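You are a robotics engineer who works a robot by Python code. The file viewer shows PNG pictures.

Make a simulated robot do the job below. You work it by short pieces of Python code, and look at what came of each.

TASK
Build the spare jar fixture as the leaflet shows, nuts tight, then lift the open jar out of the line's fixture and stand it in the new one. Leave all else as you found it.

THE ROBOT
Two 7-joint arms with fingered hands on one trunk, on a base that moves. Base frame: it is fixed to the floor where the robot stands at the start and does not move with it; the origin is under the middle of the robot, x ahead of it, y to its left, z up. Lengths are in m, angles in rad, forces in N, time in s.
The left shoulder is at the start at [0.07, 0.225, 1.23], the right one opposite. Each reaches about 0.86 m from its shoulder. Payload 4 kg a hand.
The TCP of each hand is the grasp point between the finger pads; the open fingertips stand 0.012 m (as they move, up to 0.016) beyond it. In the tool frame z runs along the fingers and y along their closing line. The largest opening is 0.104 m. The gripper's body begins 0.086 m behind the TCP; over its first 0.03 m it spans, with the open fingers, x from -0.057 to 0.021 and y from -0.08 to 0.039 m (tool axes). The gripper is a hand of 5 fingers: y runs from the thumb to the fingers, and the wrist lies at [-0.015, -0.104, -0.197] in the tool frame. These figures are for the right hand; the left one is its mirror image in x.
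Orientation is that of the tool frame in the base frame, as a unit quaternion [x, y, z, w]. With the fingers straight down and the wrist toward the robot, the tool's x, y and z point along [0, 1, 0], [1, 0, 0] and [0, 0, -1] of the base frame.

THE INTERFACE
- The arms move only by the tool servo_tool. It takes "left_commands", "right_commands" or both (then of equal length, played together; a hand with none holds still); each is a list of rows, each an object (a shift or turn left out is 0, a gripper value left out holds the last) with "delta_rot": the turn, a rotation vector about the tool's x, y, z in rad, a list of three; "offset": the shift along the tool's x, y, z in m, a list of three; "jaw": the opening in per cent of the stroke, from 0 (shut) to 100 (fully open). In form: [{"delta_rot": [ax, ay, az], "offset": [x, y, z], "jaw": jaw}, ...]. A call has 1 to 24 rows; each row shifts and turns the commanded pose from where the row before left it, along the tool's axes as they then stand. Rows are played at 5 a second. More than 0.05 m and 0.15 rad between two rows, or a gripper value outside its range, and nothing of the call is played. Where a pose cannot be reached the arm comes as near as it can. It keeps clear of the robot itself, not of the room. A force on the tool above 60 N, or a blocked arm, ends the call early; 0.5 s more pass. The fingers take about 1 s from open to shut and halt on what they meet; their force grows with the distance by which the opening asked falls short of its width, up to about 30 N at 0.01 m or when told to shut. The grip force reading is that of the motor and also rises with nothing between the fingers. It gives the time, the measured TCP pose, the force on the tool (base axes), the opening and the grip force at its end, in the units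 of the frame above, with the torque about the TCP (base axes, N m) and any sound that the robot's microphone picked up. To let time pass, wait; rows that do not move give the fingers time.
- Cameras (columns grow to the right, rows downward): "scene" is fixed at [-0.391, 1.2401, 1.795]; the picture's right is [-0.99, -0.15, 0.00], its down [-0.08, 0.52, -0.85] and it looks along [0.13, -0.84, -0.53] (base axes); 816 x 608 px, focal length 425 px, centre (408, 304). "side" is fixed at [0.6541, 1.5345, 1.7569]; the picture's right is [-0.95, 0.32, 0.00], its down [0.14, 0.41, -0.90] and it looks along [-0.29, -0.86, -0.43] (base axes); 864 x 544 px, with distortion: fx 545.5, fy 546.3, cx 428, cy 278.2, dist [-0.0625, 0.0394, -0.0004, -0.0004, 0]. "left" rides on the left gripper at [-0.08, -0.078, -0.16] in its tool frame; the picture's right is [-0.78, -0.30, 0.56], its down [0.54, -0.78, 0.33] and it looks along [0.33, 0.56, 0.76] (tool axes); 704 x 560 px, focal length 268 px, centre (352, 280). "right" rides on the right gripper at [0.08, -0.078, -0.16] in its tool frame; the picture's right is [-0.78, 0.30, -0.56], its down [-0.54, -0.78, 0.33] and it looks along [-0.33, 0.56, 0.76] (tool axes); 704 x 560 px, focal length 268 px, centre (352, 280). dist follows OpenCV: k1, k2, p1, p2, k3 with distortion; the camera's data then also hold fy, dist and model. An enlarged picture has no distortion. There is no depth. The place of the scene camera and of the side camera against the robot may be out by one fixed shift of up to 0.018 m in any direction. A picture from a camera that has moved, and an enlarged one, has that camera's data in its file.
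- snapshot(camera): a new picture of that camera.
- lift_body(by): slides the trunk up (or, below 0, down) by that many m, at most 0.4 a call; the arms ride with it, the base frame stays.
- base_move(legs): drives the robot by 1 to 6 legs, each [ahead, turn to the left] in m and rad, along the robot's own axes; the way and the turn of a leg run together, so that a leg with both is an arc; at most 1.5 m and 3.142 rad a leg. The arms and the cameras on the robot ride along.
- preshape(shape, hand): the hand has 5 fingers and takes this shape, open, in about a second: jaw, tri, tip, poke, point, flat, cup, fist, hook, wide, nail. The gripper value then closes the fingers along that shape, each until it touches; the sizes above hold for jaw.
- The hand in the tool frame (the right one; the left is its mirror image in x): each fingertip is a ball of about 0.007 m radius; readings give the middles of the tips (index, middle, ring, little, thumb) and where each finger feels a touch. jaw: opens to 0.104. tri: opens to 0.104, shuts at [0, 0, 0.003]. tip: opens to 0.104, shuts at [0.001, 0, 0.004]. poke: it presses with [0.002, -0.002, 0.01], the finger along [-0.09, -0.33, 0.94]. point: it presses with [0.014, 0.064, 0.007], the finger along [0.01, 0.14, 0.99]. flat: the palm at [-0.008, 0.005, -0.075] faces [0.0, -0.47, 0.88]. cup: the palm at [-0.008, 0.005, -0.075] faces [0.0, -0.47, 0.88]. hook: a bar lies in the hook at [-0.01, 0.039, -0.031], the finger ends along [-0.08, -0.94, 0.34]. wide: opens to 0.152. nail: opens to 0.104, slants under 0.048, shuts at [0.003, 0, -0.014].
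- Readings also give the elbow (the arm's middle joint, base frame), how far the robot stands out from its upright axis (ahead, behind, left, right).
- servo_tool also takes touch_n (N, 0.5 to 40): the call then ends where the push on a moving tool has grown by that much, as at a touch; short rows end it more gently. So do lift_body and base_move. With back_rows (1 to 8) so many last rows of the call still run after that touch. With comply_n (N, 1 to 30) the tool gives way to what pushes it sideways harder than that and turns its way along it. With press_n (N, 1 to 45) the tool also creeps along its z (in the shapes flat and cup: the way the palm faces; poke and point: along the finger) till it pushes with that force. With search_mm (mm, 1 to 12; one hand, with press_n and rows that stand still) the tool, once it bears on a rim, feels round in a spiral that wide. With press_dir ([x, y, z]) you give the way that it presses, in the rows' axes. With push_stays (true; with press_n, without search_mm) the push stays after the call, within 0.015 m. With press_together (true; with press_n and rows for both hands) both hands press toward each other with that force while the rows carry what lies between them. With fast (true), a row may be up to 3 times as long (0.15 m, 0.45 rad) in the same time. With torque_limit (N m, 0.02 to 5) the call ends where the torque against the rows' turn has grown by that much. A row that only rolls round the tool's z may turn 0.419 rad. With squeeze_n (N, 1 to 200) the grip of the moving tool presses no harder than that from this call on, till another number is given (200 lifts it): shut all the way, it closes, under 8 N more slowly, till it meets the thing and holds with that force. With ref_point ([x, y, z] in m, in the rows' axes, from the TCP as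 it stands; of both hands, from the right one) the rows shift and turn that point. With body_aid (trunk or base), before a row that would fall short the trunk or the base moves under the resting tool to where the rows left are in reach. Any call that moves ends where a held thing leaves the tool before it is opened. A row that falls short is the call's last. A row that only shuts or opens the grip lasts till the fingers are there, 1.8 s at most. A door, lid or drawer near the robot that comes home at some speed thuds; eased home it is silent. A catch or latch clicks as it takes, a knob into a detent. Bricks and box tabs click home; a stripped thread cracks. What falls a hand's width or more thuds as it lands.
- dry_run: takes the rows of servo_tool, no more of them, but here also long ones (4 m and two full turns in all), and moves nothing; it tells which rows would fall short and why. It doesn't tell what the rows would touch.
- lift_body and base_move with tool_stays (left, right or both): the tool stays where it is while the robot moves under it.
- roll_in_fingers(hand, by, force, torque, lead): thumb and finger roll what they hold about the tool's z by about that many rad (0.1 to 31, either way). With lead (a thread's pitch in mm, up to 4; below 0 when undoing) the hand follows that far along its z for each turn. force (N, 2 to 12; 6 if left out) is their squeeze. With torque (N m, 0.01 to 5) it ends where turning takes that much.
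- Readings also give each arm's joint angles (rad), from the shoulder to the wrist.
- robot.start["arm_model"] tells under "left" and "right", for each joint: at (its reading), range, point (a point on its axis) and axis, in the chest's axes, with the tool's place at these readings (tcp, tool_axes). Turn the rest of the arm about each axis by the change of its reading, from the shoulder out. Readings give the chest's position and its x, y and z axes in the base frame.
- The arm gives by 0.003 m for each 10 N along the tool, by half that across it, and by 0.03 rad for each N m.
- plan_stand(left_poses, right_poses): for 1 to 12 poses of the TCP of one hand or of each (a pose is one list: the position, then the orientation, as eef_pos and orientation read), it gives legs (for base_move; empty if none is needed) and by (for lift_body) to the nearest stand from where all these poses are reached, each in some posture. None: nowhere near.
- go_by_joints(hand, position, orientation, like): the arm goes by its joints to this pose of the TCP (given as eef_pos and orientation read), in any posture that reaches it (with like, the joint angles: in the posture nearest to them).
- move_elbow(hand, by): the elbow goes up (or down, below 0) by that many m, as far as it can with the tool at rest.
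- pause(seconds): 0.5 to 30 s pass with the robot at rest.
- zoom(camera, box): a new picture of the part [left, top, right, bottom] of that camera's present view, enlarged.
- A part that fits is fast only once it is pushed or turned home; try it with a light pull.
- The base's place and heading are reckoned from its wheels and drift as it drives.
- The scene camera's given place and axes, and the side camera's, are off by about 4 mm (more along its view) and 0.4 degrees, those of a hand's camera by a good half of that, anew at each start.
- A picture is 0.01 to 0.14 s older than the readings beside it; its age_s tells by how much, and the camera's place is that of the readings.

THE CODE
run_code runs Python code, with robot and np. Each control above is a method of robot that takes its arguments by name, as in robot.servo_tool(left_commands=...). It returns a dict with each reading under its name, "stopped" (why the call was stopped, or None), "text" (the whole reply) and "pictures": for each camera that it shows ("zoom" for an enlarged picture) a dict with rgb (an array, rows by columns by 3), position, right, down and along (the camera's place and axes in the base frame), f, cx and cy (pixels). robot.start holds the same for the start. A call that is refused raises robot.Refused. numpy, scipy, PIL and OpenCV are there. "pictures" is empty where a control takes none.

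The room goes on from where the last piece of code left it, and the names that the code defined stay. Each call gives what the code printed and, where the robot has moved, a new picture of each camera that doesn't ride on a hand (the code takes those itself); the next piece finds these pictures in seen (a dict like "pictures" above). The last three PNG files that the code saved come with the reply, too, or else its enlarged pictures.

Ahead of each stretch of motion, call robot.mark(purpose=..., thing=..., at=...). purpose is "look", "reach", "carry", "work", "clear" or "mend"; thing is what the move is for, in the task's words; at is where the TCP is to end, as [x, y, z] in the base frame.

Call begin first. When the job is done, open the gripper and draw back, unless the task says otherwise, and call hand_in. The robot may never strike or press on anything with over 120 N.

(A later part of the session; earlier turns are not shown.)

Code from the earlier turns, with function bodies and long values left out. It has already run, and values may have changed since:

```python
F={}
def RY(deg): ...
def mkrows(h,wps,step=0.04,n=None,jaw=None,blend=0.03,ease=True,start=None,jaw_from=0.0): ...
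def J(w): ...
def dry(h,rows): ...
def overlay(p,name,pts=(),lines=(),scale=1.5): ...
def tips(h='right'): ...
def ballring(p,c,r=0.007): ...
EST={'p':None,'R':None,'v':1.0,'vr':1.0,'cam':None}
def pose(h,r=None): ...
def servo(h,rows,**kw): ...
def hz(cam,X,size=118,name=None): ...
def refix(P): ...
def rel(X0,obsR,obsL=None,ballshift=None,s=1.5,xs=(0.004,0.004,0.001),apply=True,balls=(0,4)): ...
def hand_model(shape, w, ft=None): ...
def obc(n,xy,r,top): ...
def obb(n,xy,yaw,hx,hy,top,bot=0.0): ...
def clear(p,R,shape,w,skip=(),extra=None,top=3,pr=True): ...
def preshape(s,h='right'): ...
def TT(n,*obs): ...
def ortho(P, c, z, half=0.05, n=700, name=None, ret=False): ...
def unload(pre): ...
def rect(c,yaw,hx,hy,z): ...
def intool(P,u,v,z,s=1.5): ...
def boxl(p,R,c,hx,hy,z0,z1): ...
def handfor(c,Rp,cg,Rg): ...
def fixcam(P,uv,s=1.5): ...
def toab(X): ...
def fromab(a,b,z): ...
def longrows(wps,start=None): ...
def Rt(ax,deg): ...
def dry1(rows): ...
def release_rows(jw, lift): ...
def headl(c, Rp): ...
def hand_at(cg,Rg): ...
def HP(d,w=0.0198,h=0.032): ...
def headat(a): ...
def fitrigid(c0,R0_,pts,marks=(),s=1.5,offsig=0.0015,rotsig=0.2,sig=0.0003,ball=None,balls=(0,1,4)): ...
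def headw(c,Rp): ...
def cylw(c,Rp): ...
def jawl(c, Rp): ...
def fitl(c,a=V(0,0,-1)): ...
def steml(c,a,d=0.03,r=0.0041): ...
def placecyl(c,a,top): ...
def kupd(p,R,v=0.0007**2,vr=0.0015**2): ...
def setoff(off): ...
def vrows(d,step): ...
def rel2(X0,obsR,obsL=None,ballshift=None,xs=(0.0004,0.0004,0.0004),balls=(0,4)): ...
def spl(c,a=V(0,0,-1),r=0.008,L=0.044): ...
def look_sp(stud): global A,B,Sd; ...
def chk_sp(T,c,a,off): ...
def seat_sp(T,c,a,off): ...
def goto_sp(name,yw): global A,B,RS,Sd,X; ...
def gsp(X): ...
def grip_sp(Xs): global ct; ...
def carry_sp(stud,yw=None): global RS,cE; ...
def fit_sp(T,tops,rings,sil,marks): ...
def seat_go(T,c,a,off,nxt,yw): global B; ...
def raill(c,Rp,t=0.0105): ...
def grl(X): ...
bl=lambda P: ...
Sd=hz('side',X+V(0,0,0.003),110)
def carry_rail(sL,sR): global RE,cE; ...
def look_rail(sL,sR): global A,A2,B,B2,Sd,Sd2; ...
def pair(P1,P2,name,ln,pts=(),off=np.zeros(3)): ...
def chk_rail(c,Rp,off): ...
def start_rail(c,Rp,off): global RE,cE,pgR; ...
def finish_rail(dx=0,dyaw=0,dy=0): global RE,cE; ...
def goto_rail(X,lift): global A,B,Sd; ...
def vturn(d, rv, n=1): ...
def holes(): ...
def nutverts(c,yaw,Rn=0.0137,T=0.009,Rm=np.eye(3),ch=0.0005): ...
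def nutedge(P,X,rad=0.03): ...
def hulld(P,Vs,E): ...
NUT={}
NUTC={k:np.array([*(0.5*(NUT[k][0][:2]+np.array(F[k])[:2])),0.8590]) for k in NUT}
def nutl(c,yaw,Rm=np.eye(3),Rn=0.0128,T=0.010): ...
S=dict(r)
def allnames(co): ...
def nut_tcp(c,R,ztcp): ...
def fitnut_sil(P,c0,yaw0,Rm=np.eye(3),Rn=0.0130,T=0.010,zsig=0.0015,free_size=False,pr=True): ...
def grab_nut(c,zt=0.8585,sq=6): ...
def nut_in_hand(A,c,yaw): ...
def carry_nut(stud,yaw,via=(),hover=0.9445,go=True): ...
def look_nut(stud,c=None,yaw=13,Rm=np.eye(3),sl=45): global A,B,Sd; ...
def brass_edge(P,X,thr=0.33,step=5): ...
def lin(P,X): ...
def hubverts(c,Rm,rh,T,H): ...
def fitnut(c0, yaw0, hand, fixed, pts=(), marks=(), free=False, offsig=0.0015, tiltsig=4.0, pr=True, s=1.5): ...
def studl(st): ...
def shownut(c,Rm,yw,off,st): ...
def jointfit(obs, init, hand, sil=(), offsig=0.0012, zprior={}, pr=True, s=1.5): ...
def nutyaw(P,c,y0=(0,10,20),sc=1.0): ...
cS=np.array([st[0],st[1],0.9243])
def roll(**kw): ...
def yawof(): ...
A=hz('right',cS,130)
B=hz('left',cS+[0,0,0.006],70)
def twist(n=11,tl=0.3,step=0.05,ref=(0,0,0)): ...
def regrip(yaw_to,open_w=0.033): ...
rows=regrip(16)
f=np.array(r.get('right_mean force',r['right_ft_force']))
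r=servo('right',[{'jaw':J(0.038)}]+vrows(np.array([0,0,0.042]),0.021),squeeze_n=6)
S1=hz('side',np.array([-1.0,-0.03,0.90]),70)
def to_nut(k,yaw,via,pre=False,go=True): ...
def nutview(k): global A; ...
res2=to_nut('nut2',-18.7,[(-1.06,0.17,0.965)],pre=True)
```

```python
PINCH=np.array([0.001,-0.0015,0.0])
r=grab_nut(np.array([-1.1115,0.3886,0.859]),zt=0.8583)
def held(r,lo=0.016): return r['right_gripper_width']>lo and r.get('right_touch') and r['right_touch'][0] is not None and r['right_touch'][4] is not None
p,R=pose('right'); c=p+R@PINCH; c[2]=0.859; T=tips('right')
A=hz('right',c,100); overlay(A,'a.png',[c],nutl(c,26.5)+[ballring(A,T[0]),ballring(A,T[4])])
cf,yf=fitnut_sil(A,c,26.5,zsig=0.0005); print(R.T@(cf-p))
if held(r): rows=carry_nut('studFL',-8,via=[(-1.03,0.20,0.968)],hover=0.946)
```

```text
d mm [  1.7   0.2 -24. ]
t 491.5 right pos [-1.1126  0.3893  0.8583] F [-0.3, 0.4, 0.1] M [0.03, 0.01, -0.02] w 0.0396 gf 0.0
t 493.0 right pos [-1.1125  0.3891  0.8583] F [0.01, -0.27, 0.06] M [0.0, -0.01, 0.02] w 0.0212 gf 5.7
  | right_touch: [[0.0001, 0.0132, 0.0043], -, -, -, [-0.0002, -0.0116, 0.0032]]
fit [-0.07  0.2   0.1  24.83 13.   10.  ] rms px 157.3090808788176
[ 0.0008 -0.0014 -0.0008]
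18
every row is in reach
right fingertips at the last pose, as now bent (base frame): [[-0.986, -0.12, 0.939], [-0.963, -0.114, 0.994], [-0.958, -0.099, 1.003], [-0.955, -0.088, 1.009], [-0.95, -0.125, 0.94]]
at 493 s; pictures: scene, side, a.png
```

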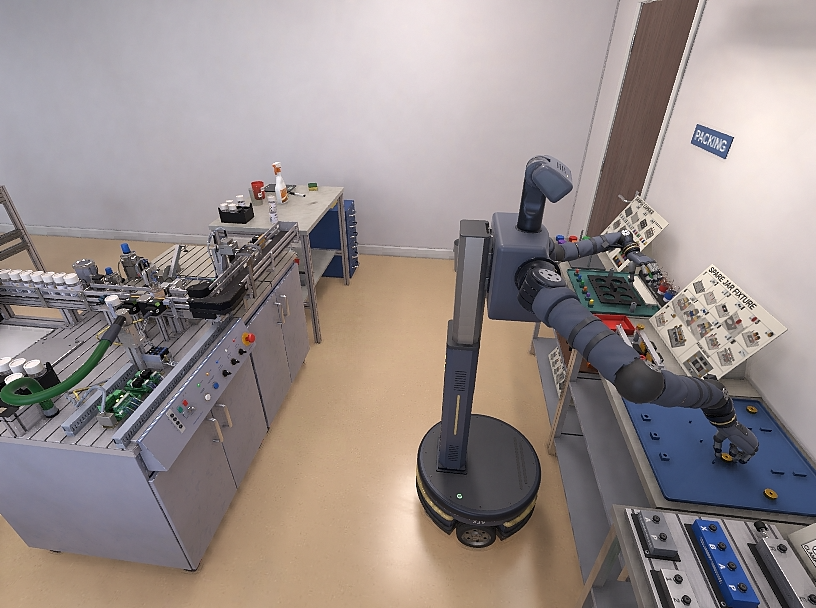

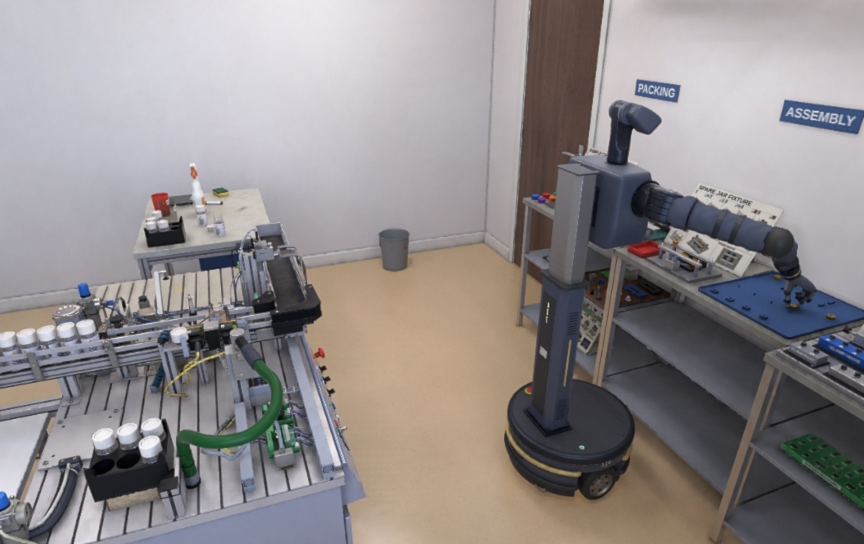

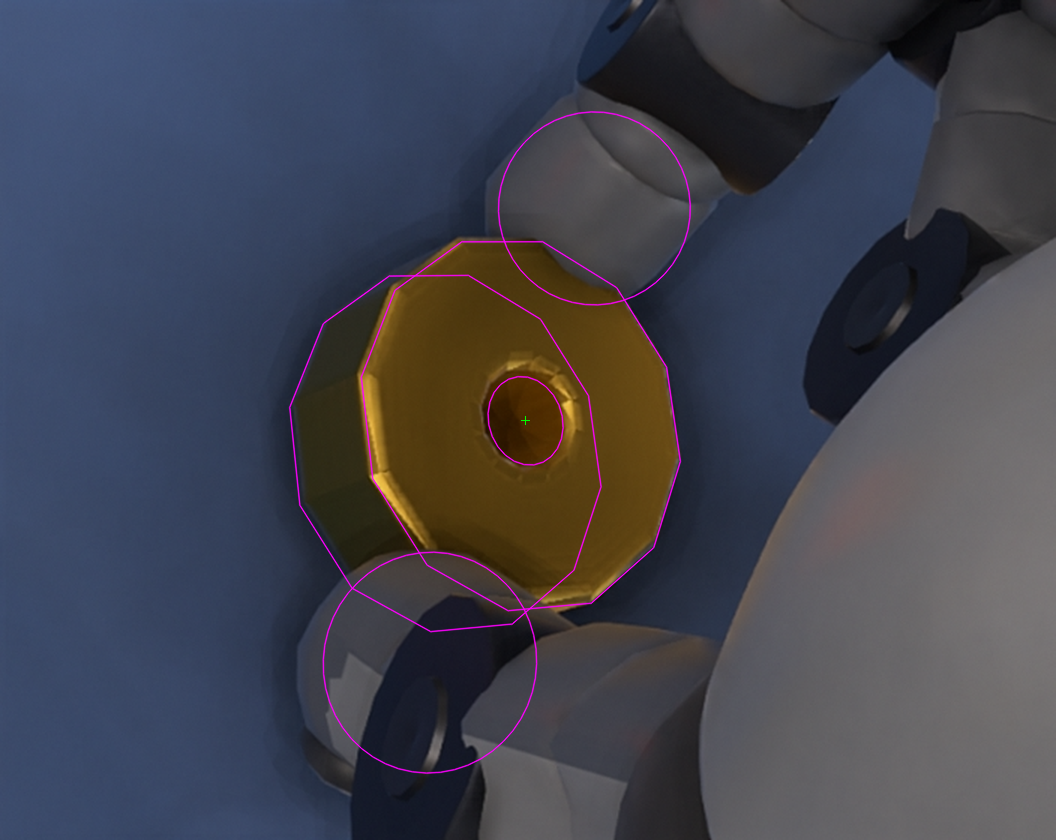

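```python
r=servo('right',rows+[{'offset':[0,0,0]}]*2)
yawN=(26.5+10.7)%30
look_nut('studFL',yaw=yawN)
```

```text
t 497.1 right pos [-0.968  -0.1233  0.9435] F [-0.61, 0.14, -0.83] M [0.0, 0.01, 0.02] w 0.0204 gf 5.9
  | right_touch: [[0.0006, 0.0128, 0.0041], -, -, -, [0.0007, -0.0117, 0.0027]]
at 497 s; pictures: scene, side, a.png, b.png, c.png
```

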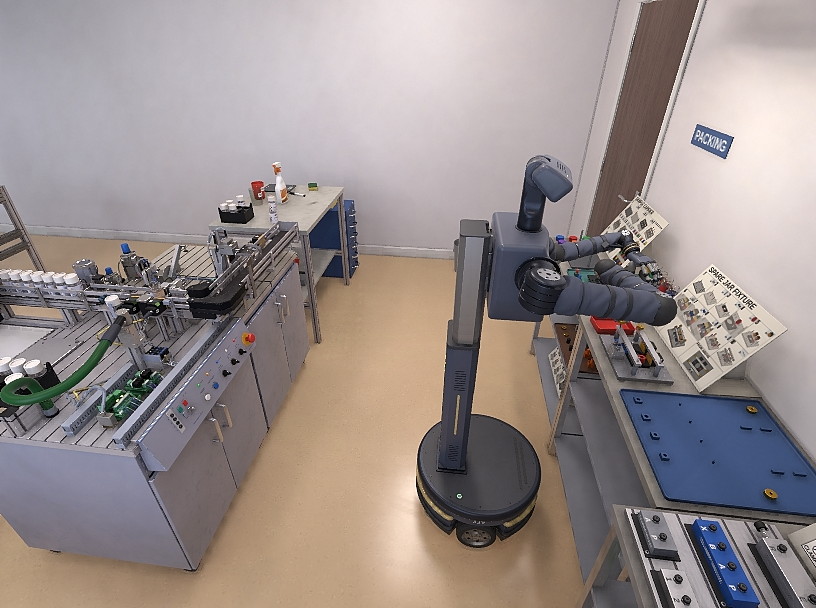

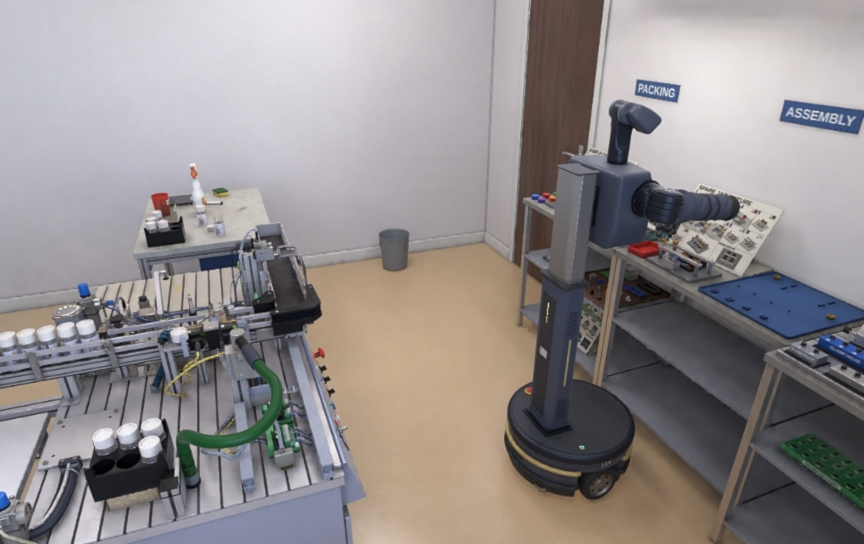

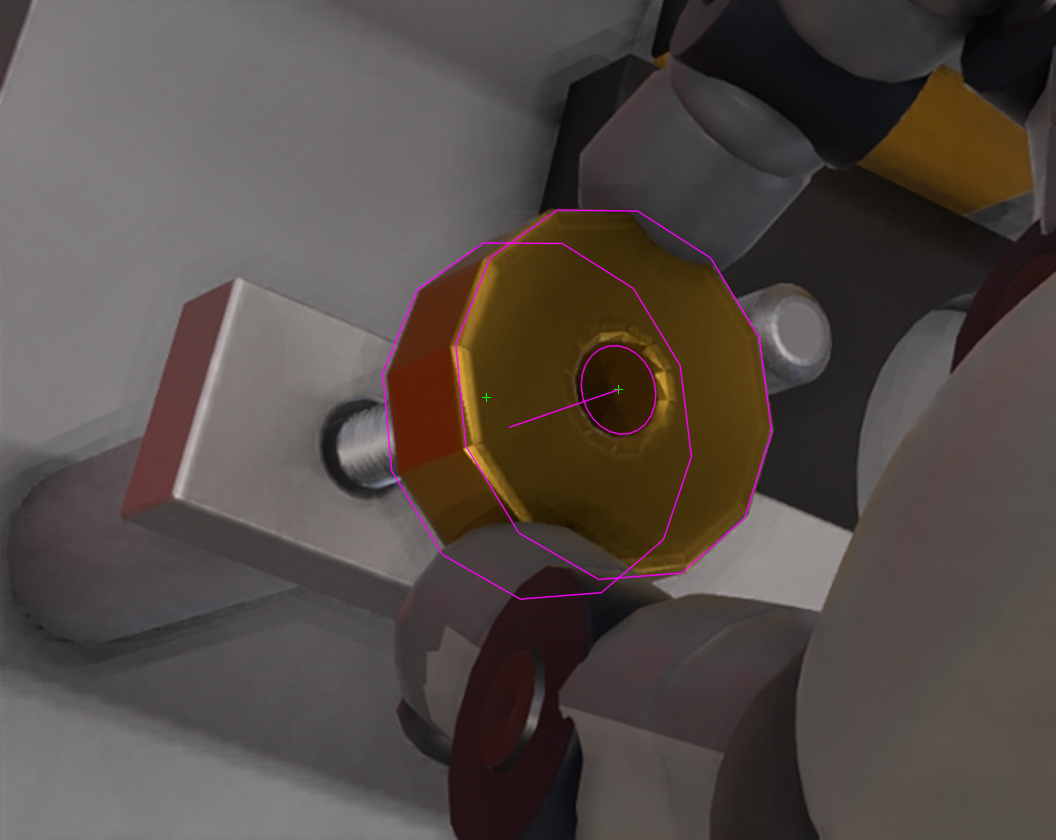

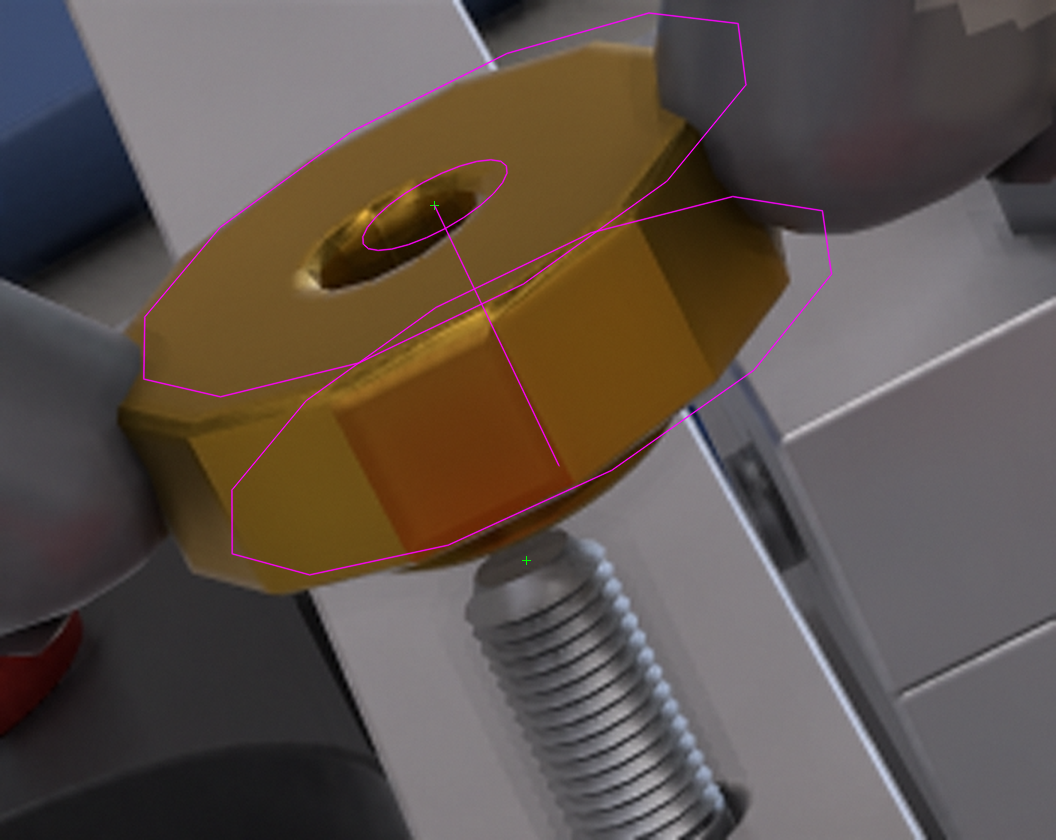

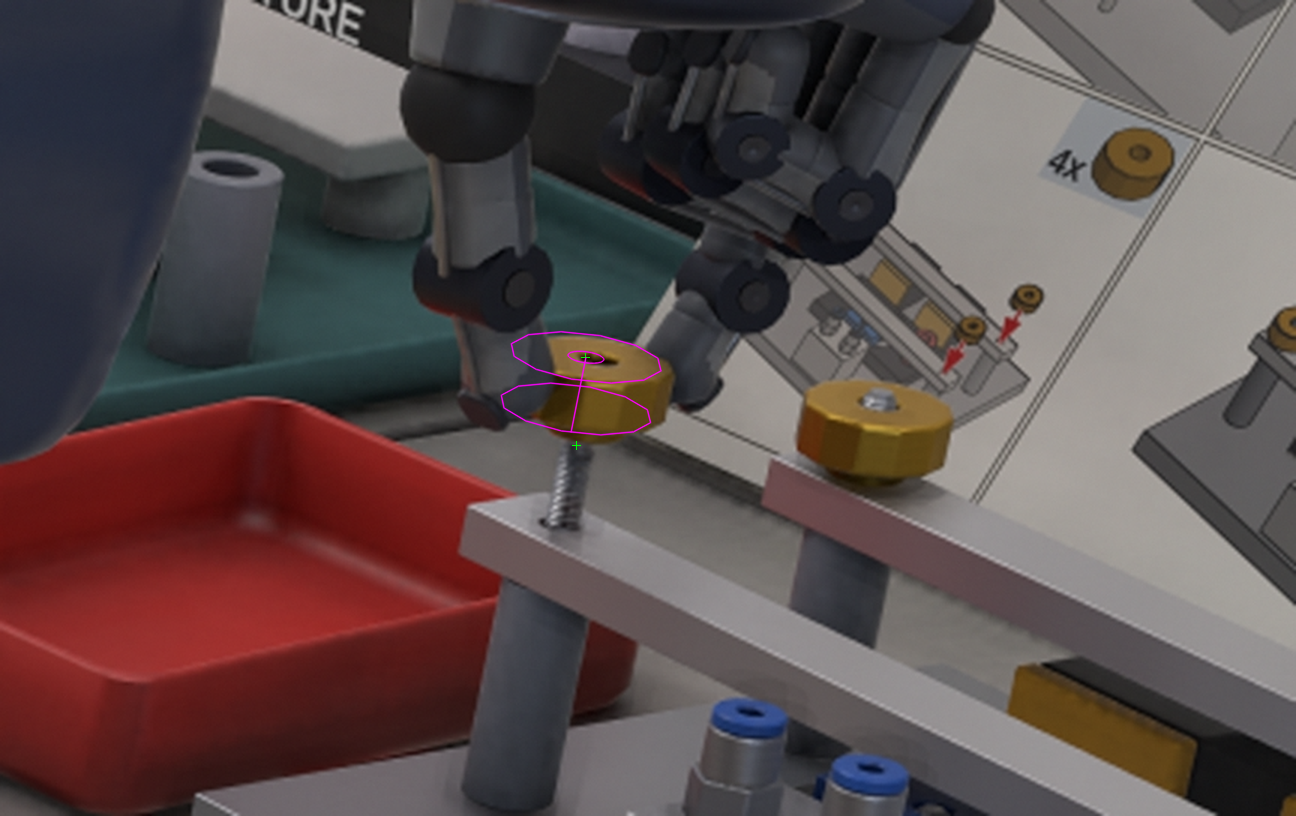

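```python
st=np.array(F['studFL']); p,R=pose('right'); c0=p+R@(PINCH+[0,0,-0.0005])
Xs,offN=jointfit([('nut',A,622,390),('nut',B,395,228),('nut',Sd,598,359,0.4),('cor',A,176,497),('cor',Sd,470,508,0.4),('stud',Sd,575,446,0.5),('stud',B,524,558)],
  {'nut':c0,'cor':st+[0.0087+0.0003,-0.0145,-0.0159],'stud':st},[A],sil=[('stud',A,380,445),('stud',B,630,790),('stud',Sd,568,500)],zprior={'stud':(0,[0.0005,0.0005,0.0004]),'cor':(0,[0.0005,0.0005,0.0003])})
print(np.round((Xs['stud']-Xs['nut'])*1e3,1), R[:,2])
cN,RmN,yN,off2,Es=fitnut(Xs['nut'],yawN,[],[B,Sd],pts=[(B,395,228)],offsig=0.00001)
```

```text
{'nut': [-0.9683, -0.1232, 0.9436], 'cor': [-0.9606, -0.1391, 0.9102], 'stud': [-0.9695, -0.1249, 0.9262]} off [-1.3  0.5  0.5] res [-0.1 -0.1 -0.3 -0.4 -0.2  0.5  0.2 -0.2 -1.3 -0.6  1.  -0.2 -0.5  0.4  0.1  0.4 -0.7 -0.4  0.5 -0.1 -0.6  1.1 -0.4 -1.   0.4  0.4]
[ -1.1  -1.7 -17.3] [ 0.0013  0.0068 -1.    ]
top [-0.9684 -0.1229  0.9431] yaw 8.5 tilt xy [ 0.8 -1. ] off [0. 0. 0.] dims [12.7 10.  13.8  7.2] bottom [-0.9681 -0.1227  0.9293]
at 497 s; pictures: none, as the robot has not moved
```

```python
def set_nut(stud,d,depth=0.020):
    p,R=pose('right')
    rows=vrows(np.array([d[0],d[1],-0.0005]),0.003)+[{'offset':[0,0,0]}]+vrows(np.array([0,0,-0.005]),0.0017)+vrows(np.array([0,0,-(depth-0.005)]),0.003)
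    r=servo('right',rows,touch_n=3)
    p2,R=pose('right'); print('went down mm',np.round((p2-p)*1e3,1))
    st=np.array(F[stud]); look_nut(stud,c=np.array([st[0],st[1],Xs['nut'][2]+(p2-p)[2]]),yaw=yawN)
    return r
F['studFL']=Xs['stud'].copy()
r=set_nut('studFL',[-0.0012,-0.0019])
```

```text
t 499.7 right pos [-0.97   -0.1252  0.9277] F [-1.0, 0.3, 0.8] M [0.04, 0.0, 0.01] w 0.0203 gf 5.9
  | right_touch: [[-0.0004, 0.0132, 0.0036], -, -, -, [0.0, -0.0124, 0.0026]]
  | stopped in row 10 (right hand): the force on the tool changed by as much as was asked; the commanded pose now lies on the row's line, as far along as the tool got
went down mm [ -2.   -1.9 -15.8]
at 500 s; pictures: scene, side, a.png, b.png, c.png
```

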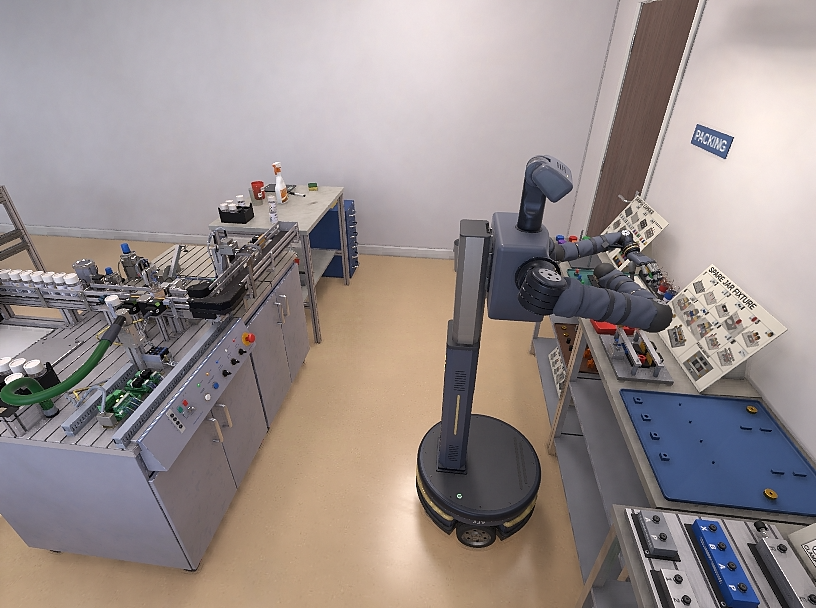

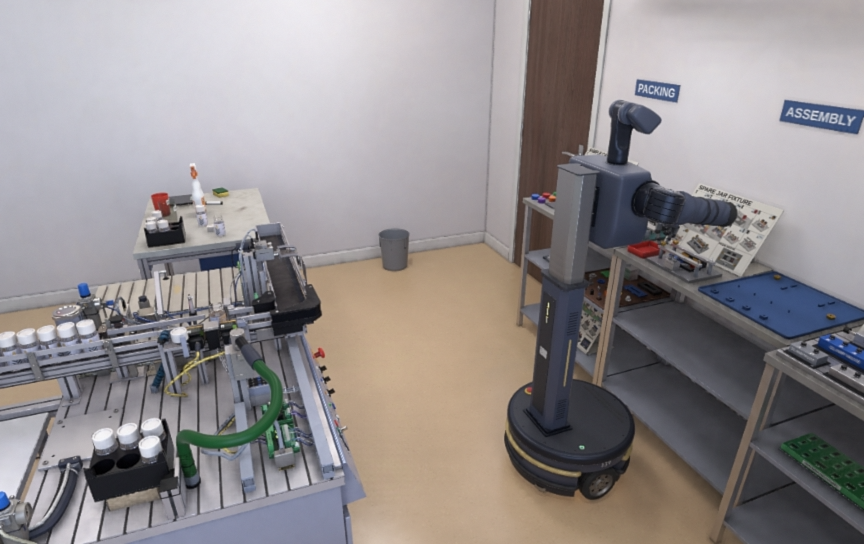

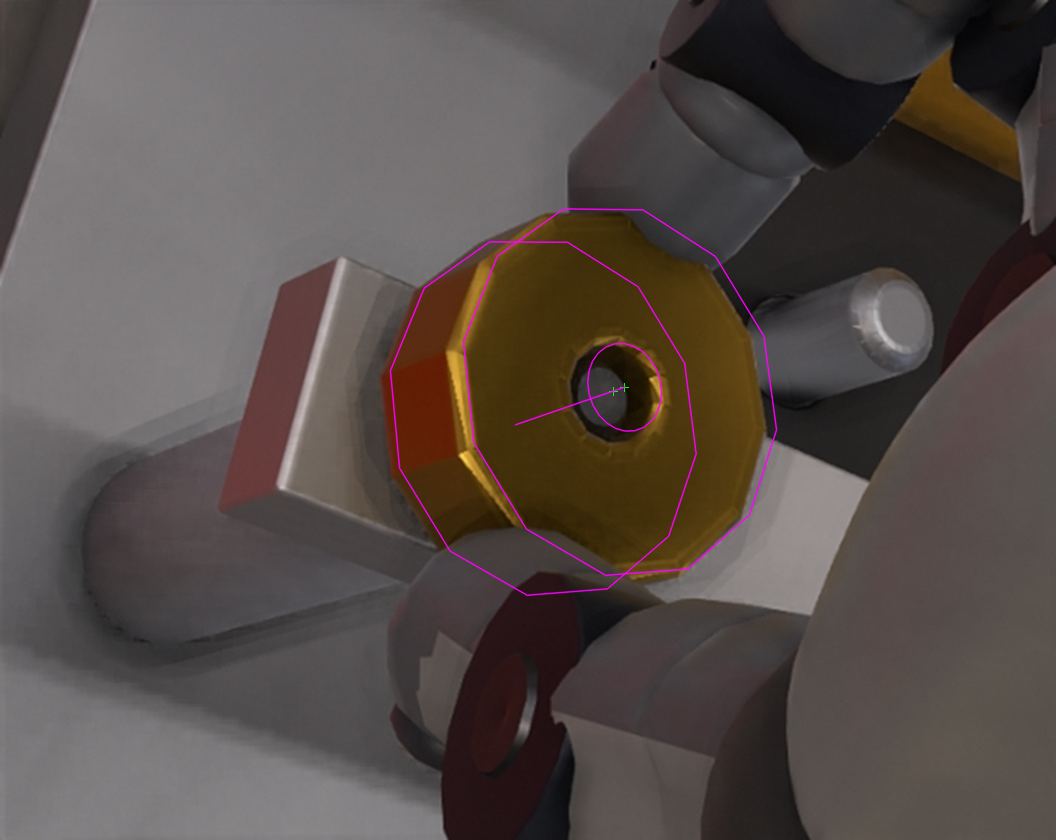

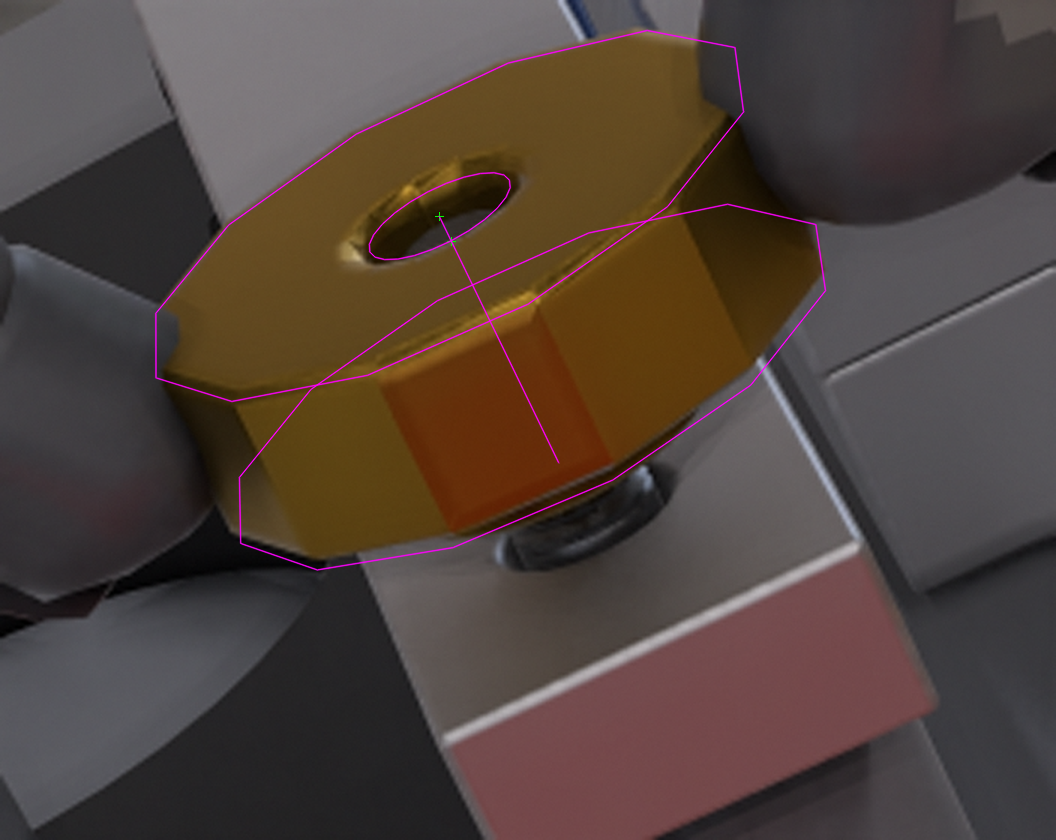

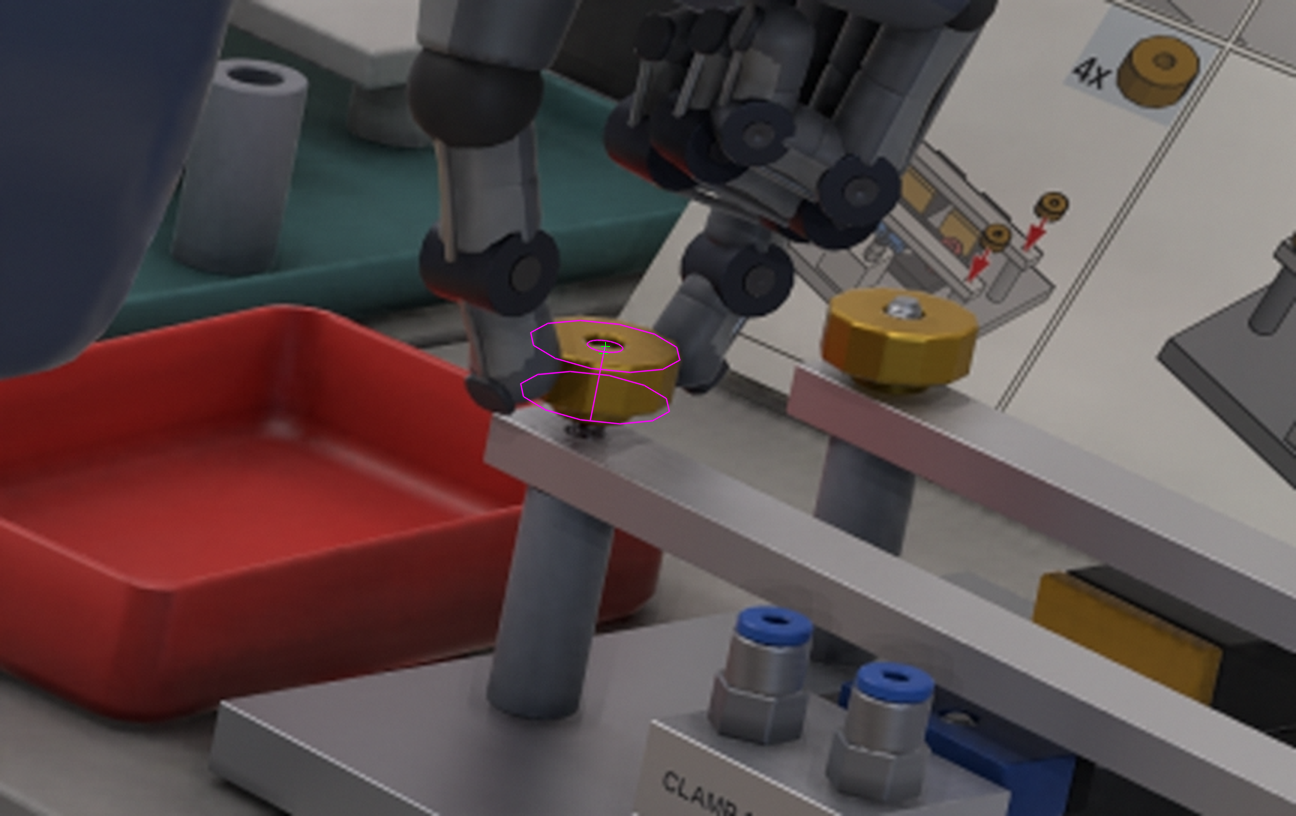

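```python
robot.mark(purpose='work',thing='thumb nut',at=[-0.970,-0.125,0.924])
r=roll(by=26,force=6,lead=1.0,torque=0.08)
st=F['studFL']; cS=np.array([st[0],st[1],0.9243]); look_nut('studFL',c=cS,yaw=0)
```

```text
t 573.6 right pos [-0.9696 -0.1239  0.9244] F [0.32, 0.03, 0.29] M [0.03, 0.0, -0.01] w 0.023 gf 0.0
  | fingers rolled: 19.495
  | strokes: 29
  | stopped: the twist at the wrist rose to the torque asked for
{'stopped': 'the twist at the wrist rose to the torque asked for', 'time': 573.6, 'robot x, y, heading': [-0.5141, -0.0058, -3.127], 'fingers rolled': 19.495, 'strokes': 29}
at 574 s; pictures: scene, side, a.png, b.png, c.png
```

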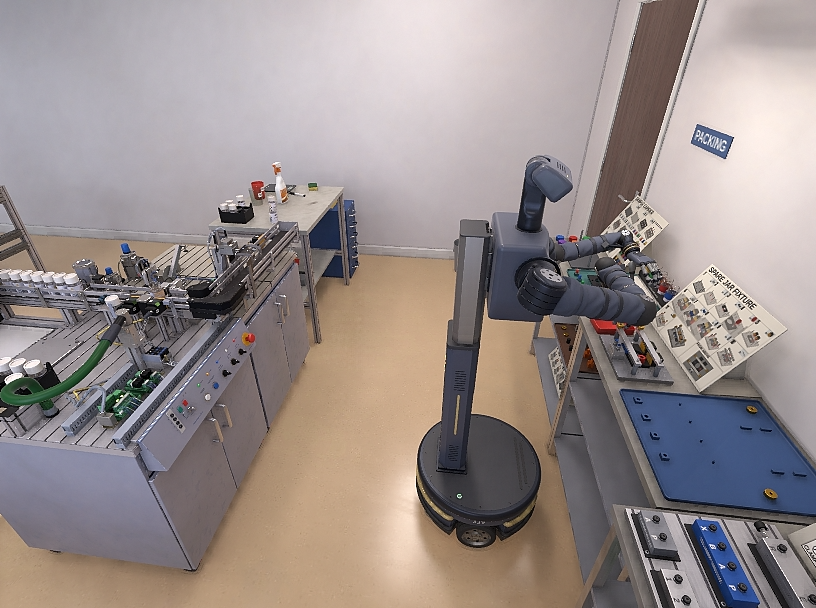

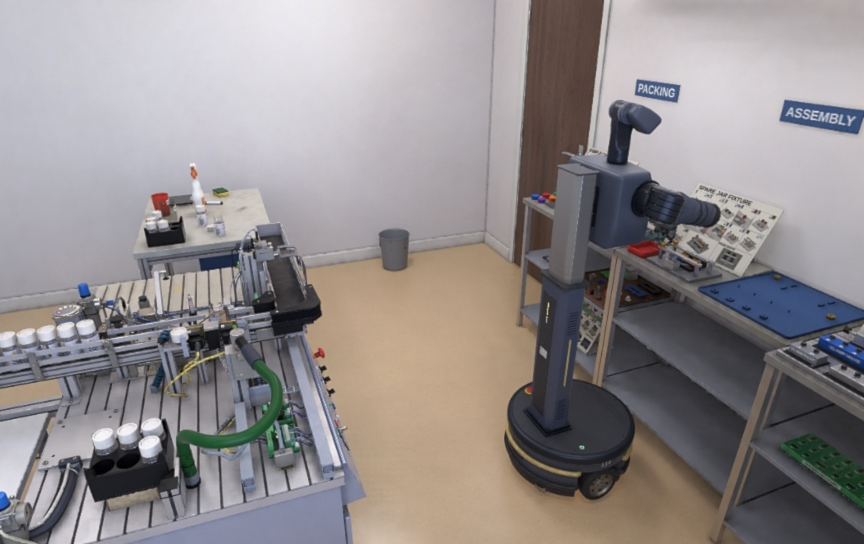

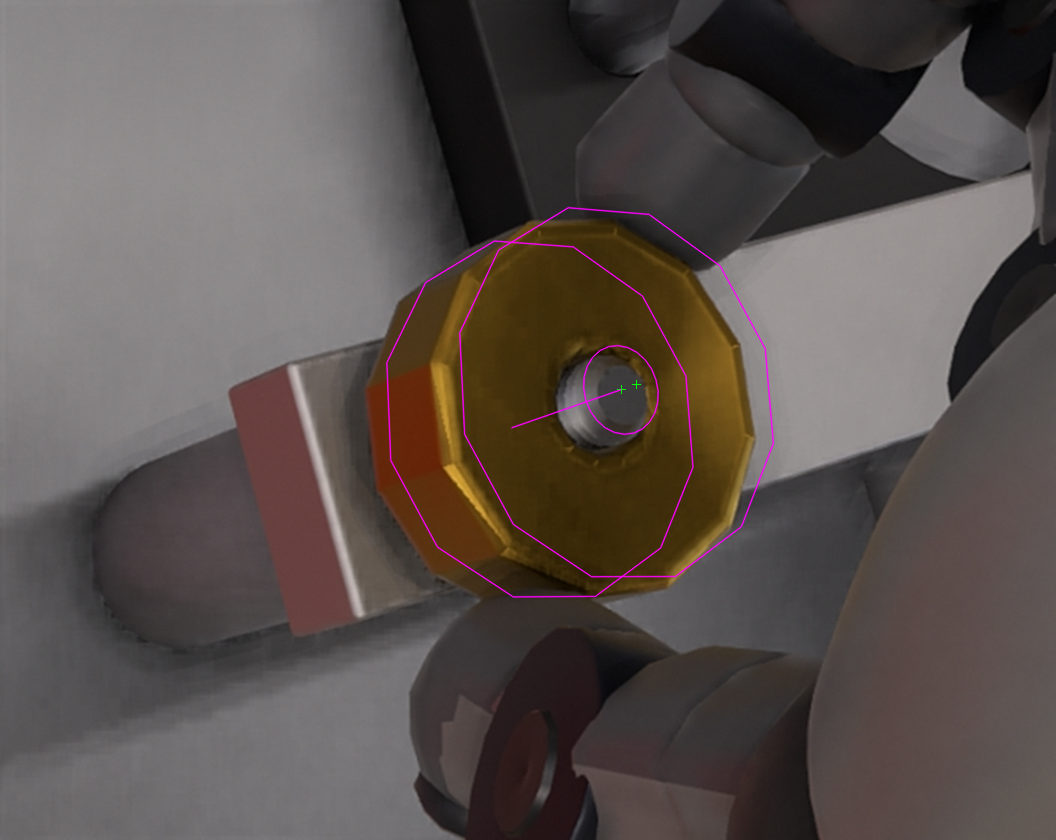

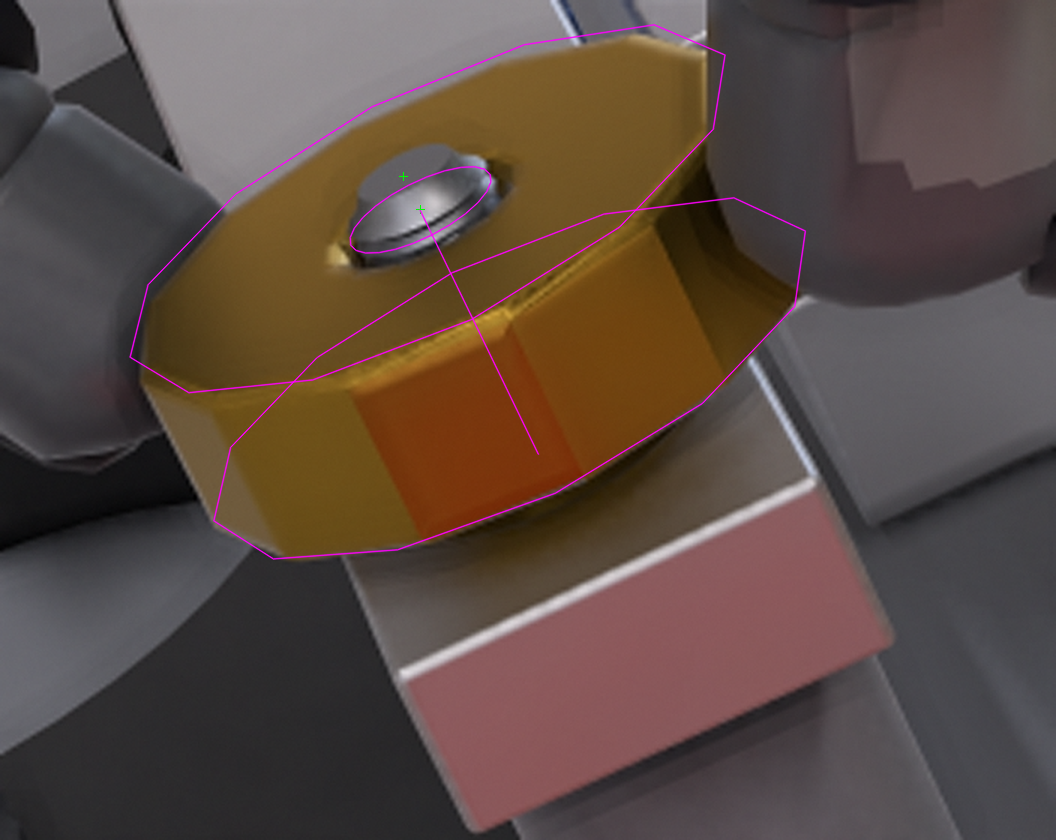

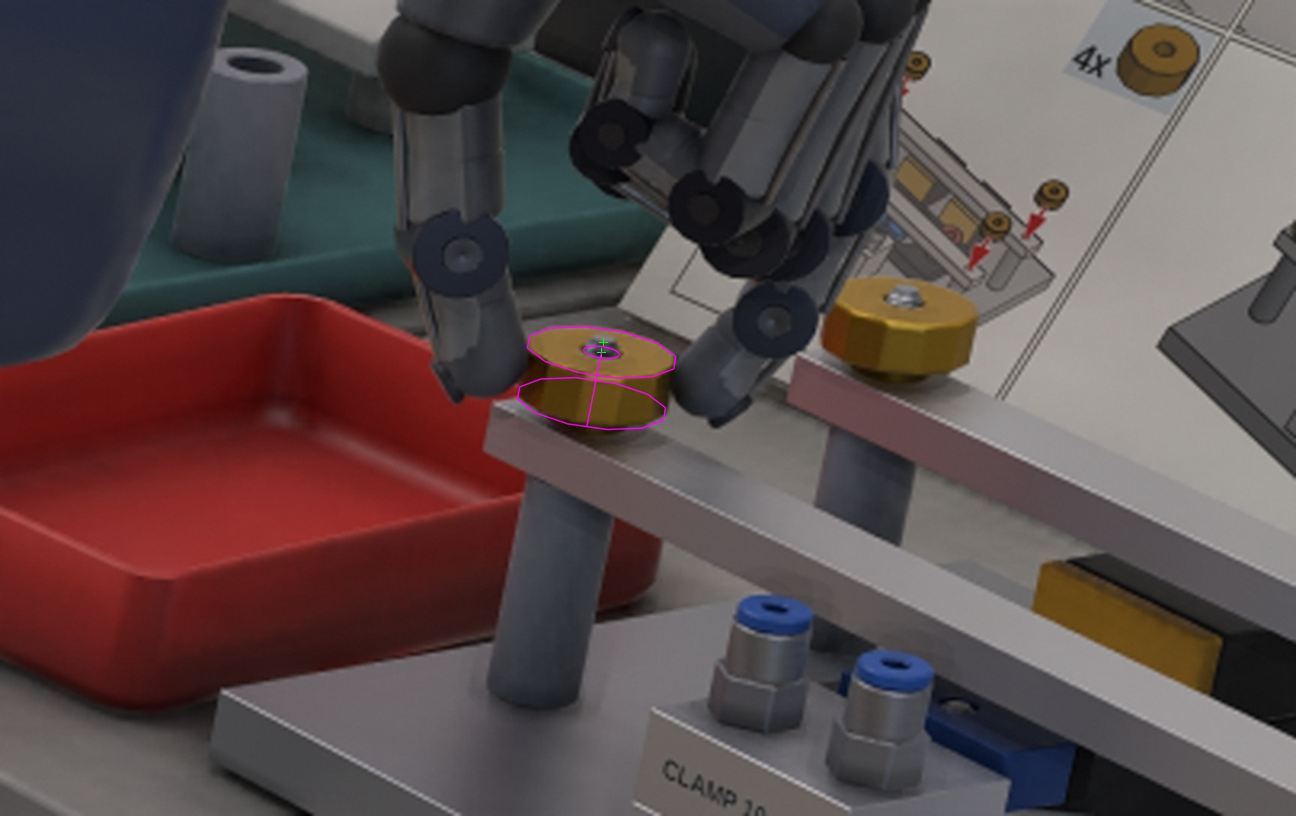

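```python
def leave_nut(stud):
    st=F[stud]
    robot.mark(purpose='clear',thing='thumb nut',at=[float(st[0]),float(st[1]),0.962])
    return servo('right',[{'jaw':J(0.036)}]+vrows(np.array([0,0,0.038]),0.019),squeeze_n=6)
r=leave_nut('studFL')
res4=to_nut('nut4',-21.7,[(-1.03,0.17,0.965)]); print(res4 if isinstance(res4,tuple) else 'not run')
```

```text
t 575.5 right pos [-0.9704 -0.1234  0.9629] F [0.3, -0.6, -0.3] M [0.0, 0.02, 0.01] w 0.036 gf 0.1
20
every row is in reach
right fingertips at the last pose, as now bent (base frame): [[-1.191, 0.5, 0.874], [-1.161, 0.497, 0.925], [-1.152, 0.512, 0.933], [-1.147, 0.522, 0.94], [-1.143, 0.482, 0.875]]
t 580.1 right pos [-1.1691  0.4907  0.8781] F [0.2, 0.2, 0.3] M [0.02, 0.01, 0.0] w 0.0384 gf 0.1
fit [ 0.63  0.24  0.01 23.86 13.   10.  ] rms px 0.5505765627316528
(array([-1.1659,  0.4901,  0.859 ]), np.float64(23.856308563900605))
at 580 s; pictures: scene, side, a.png, b.png
```

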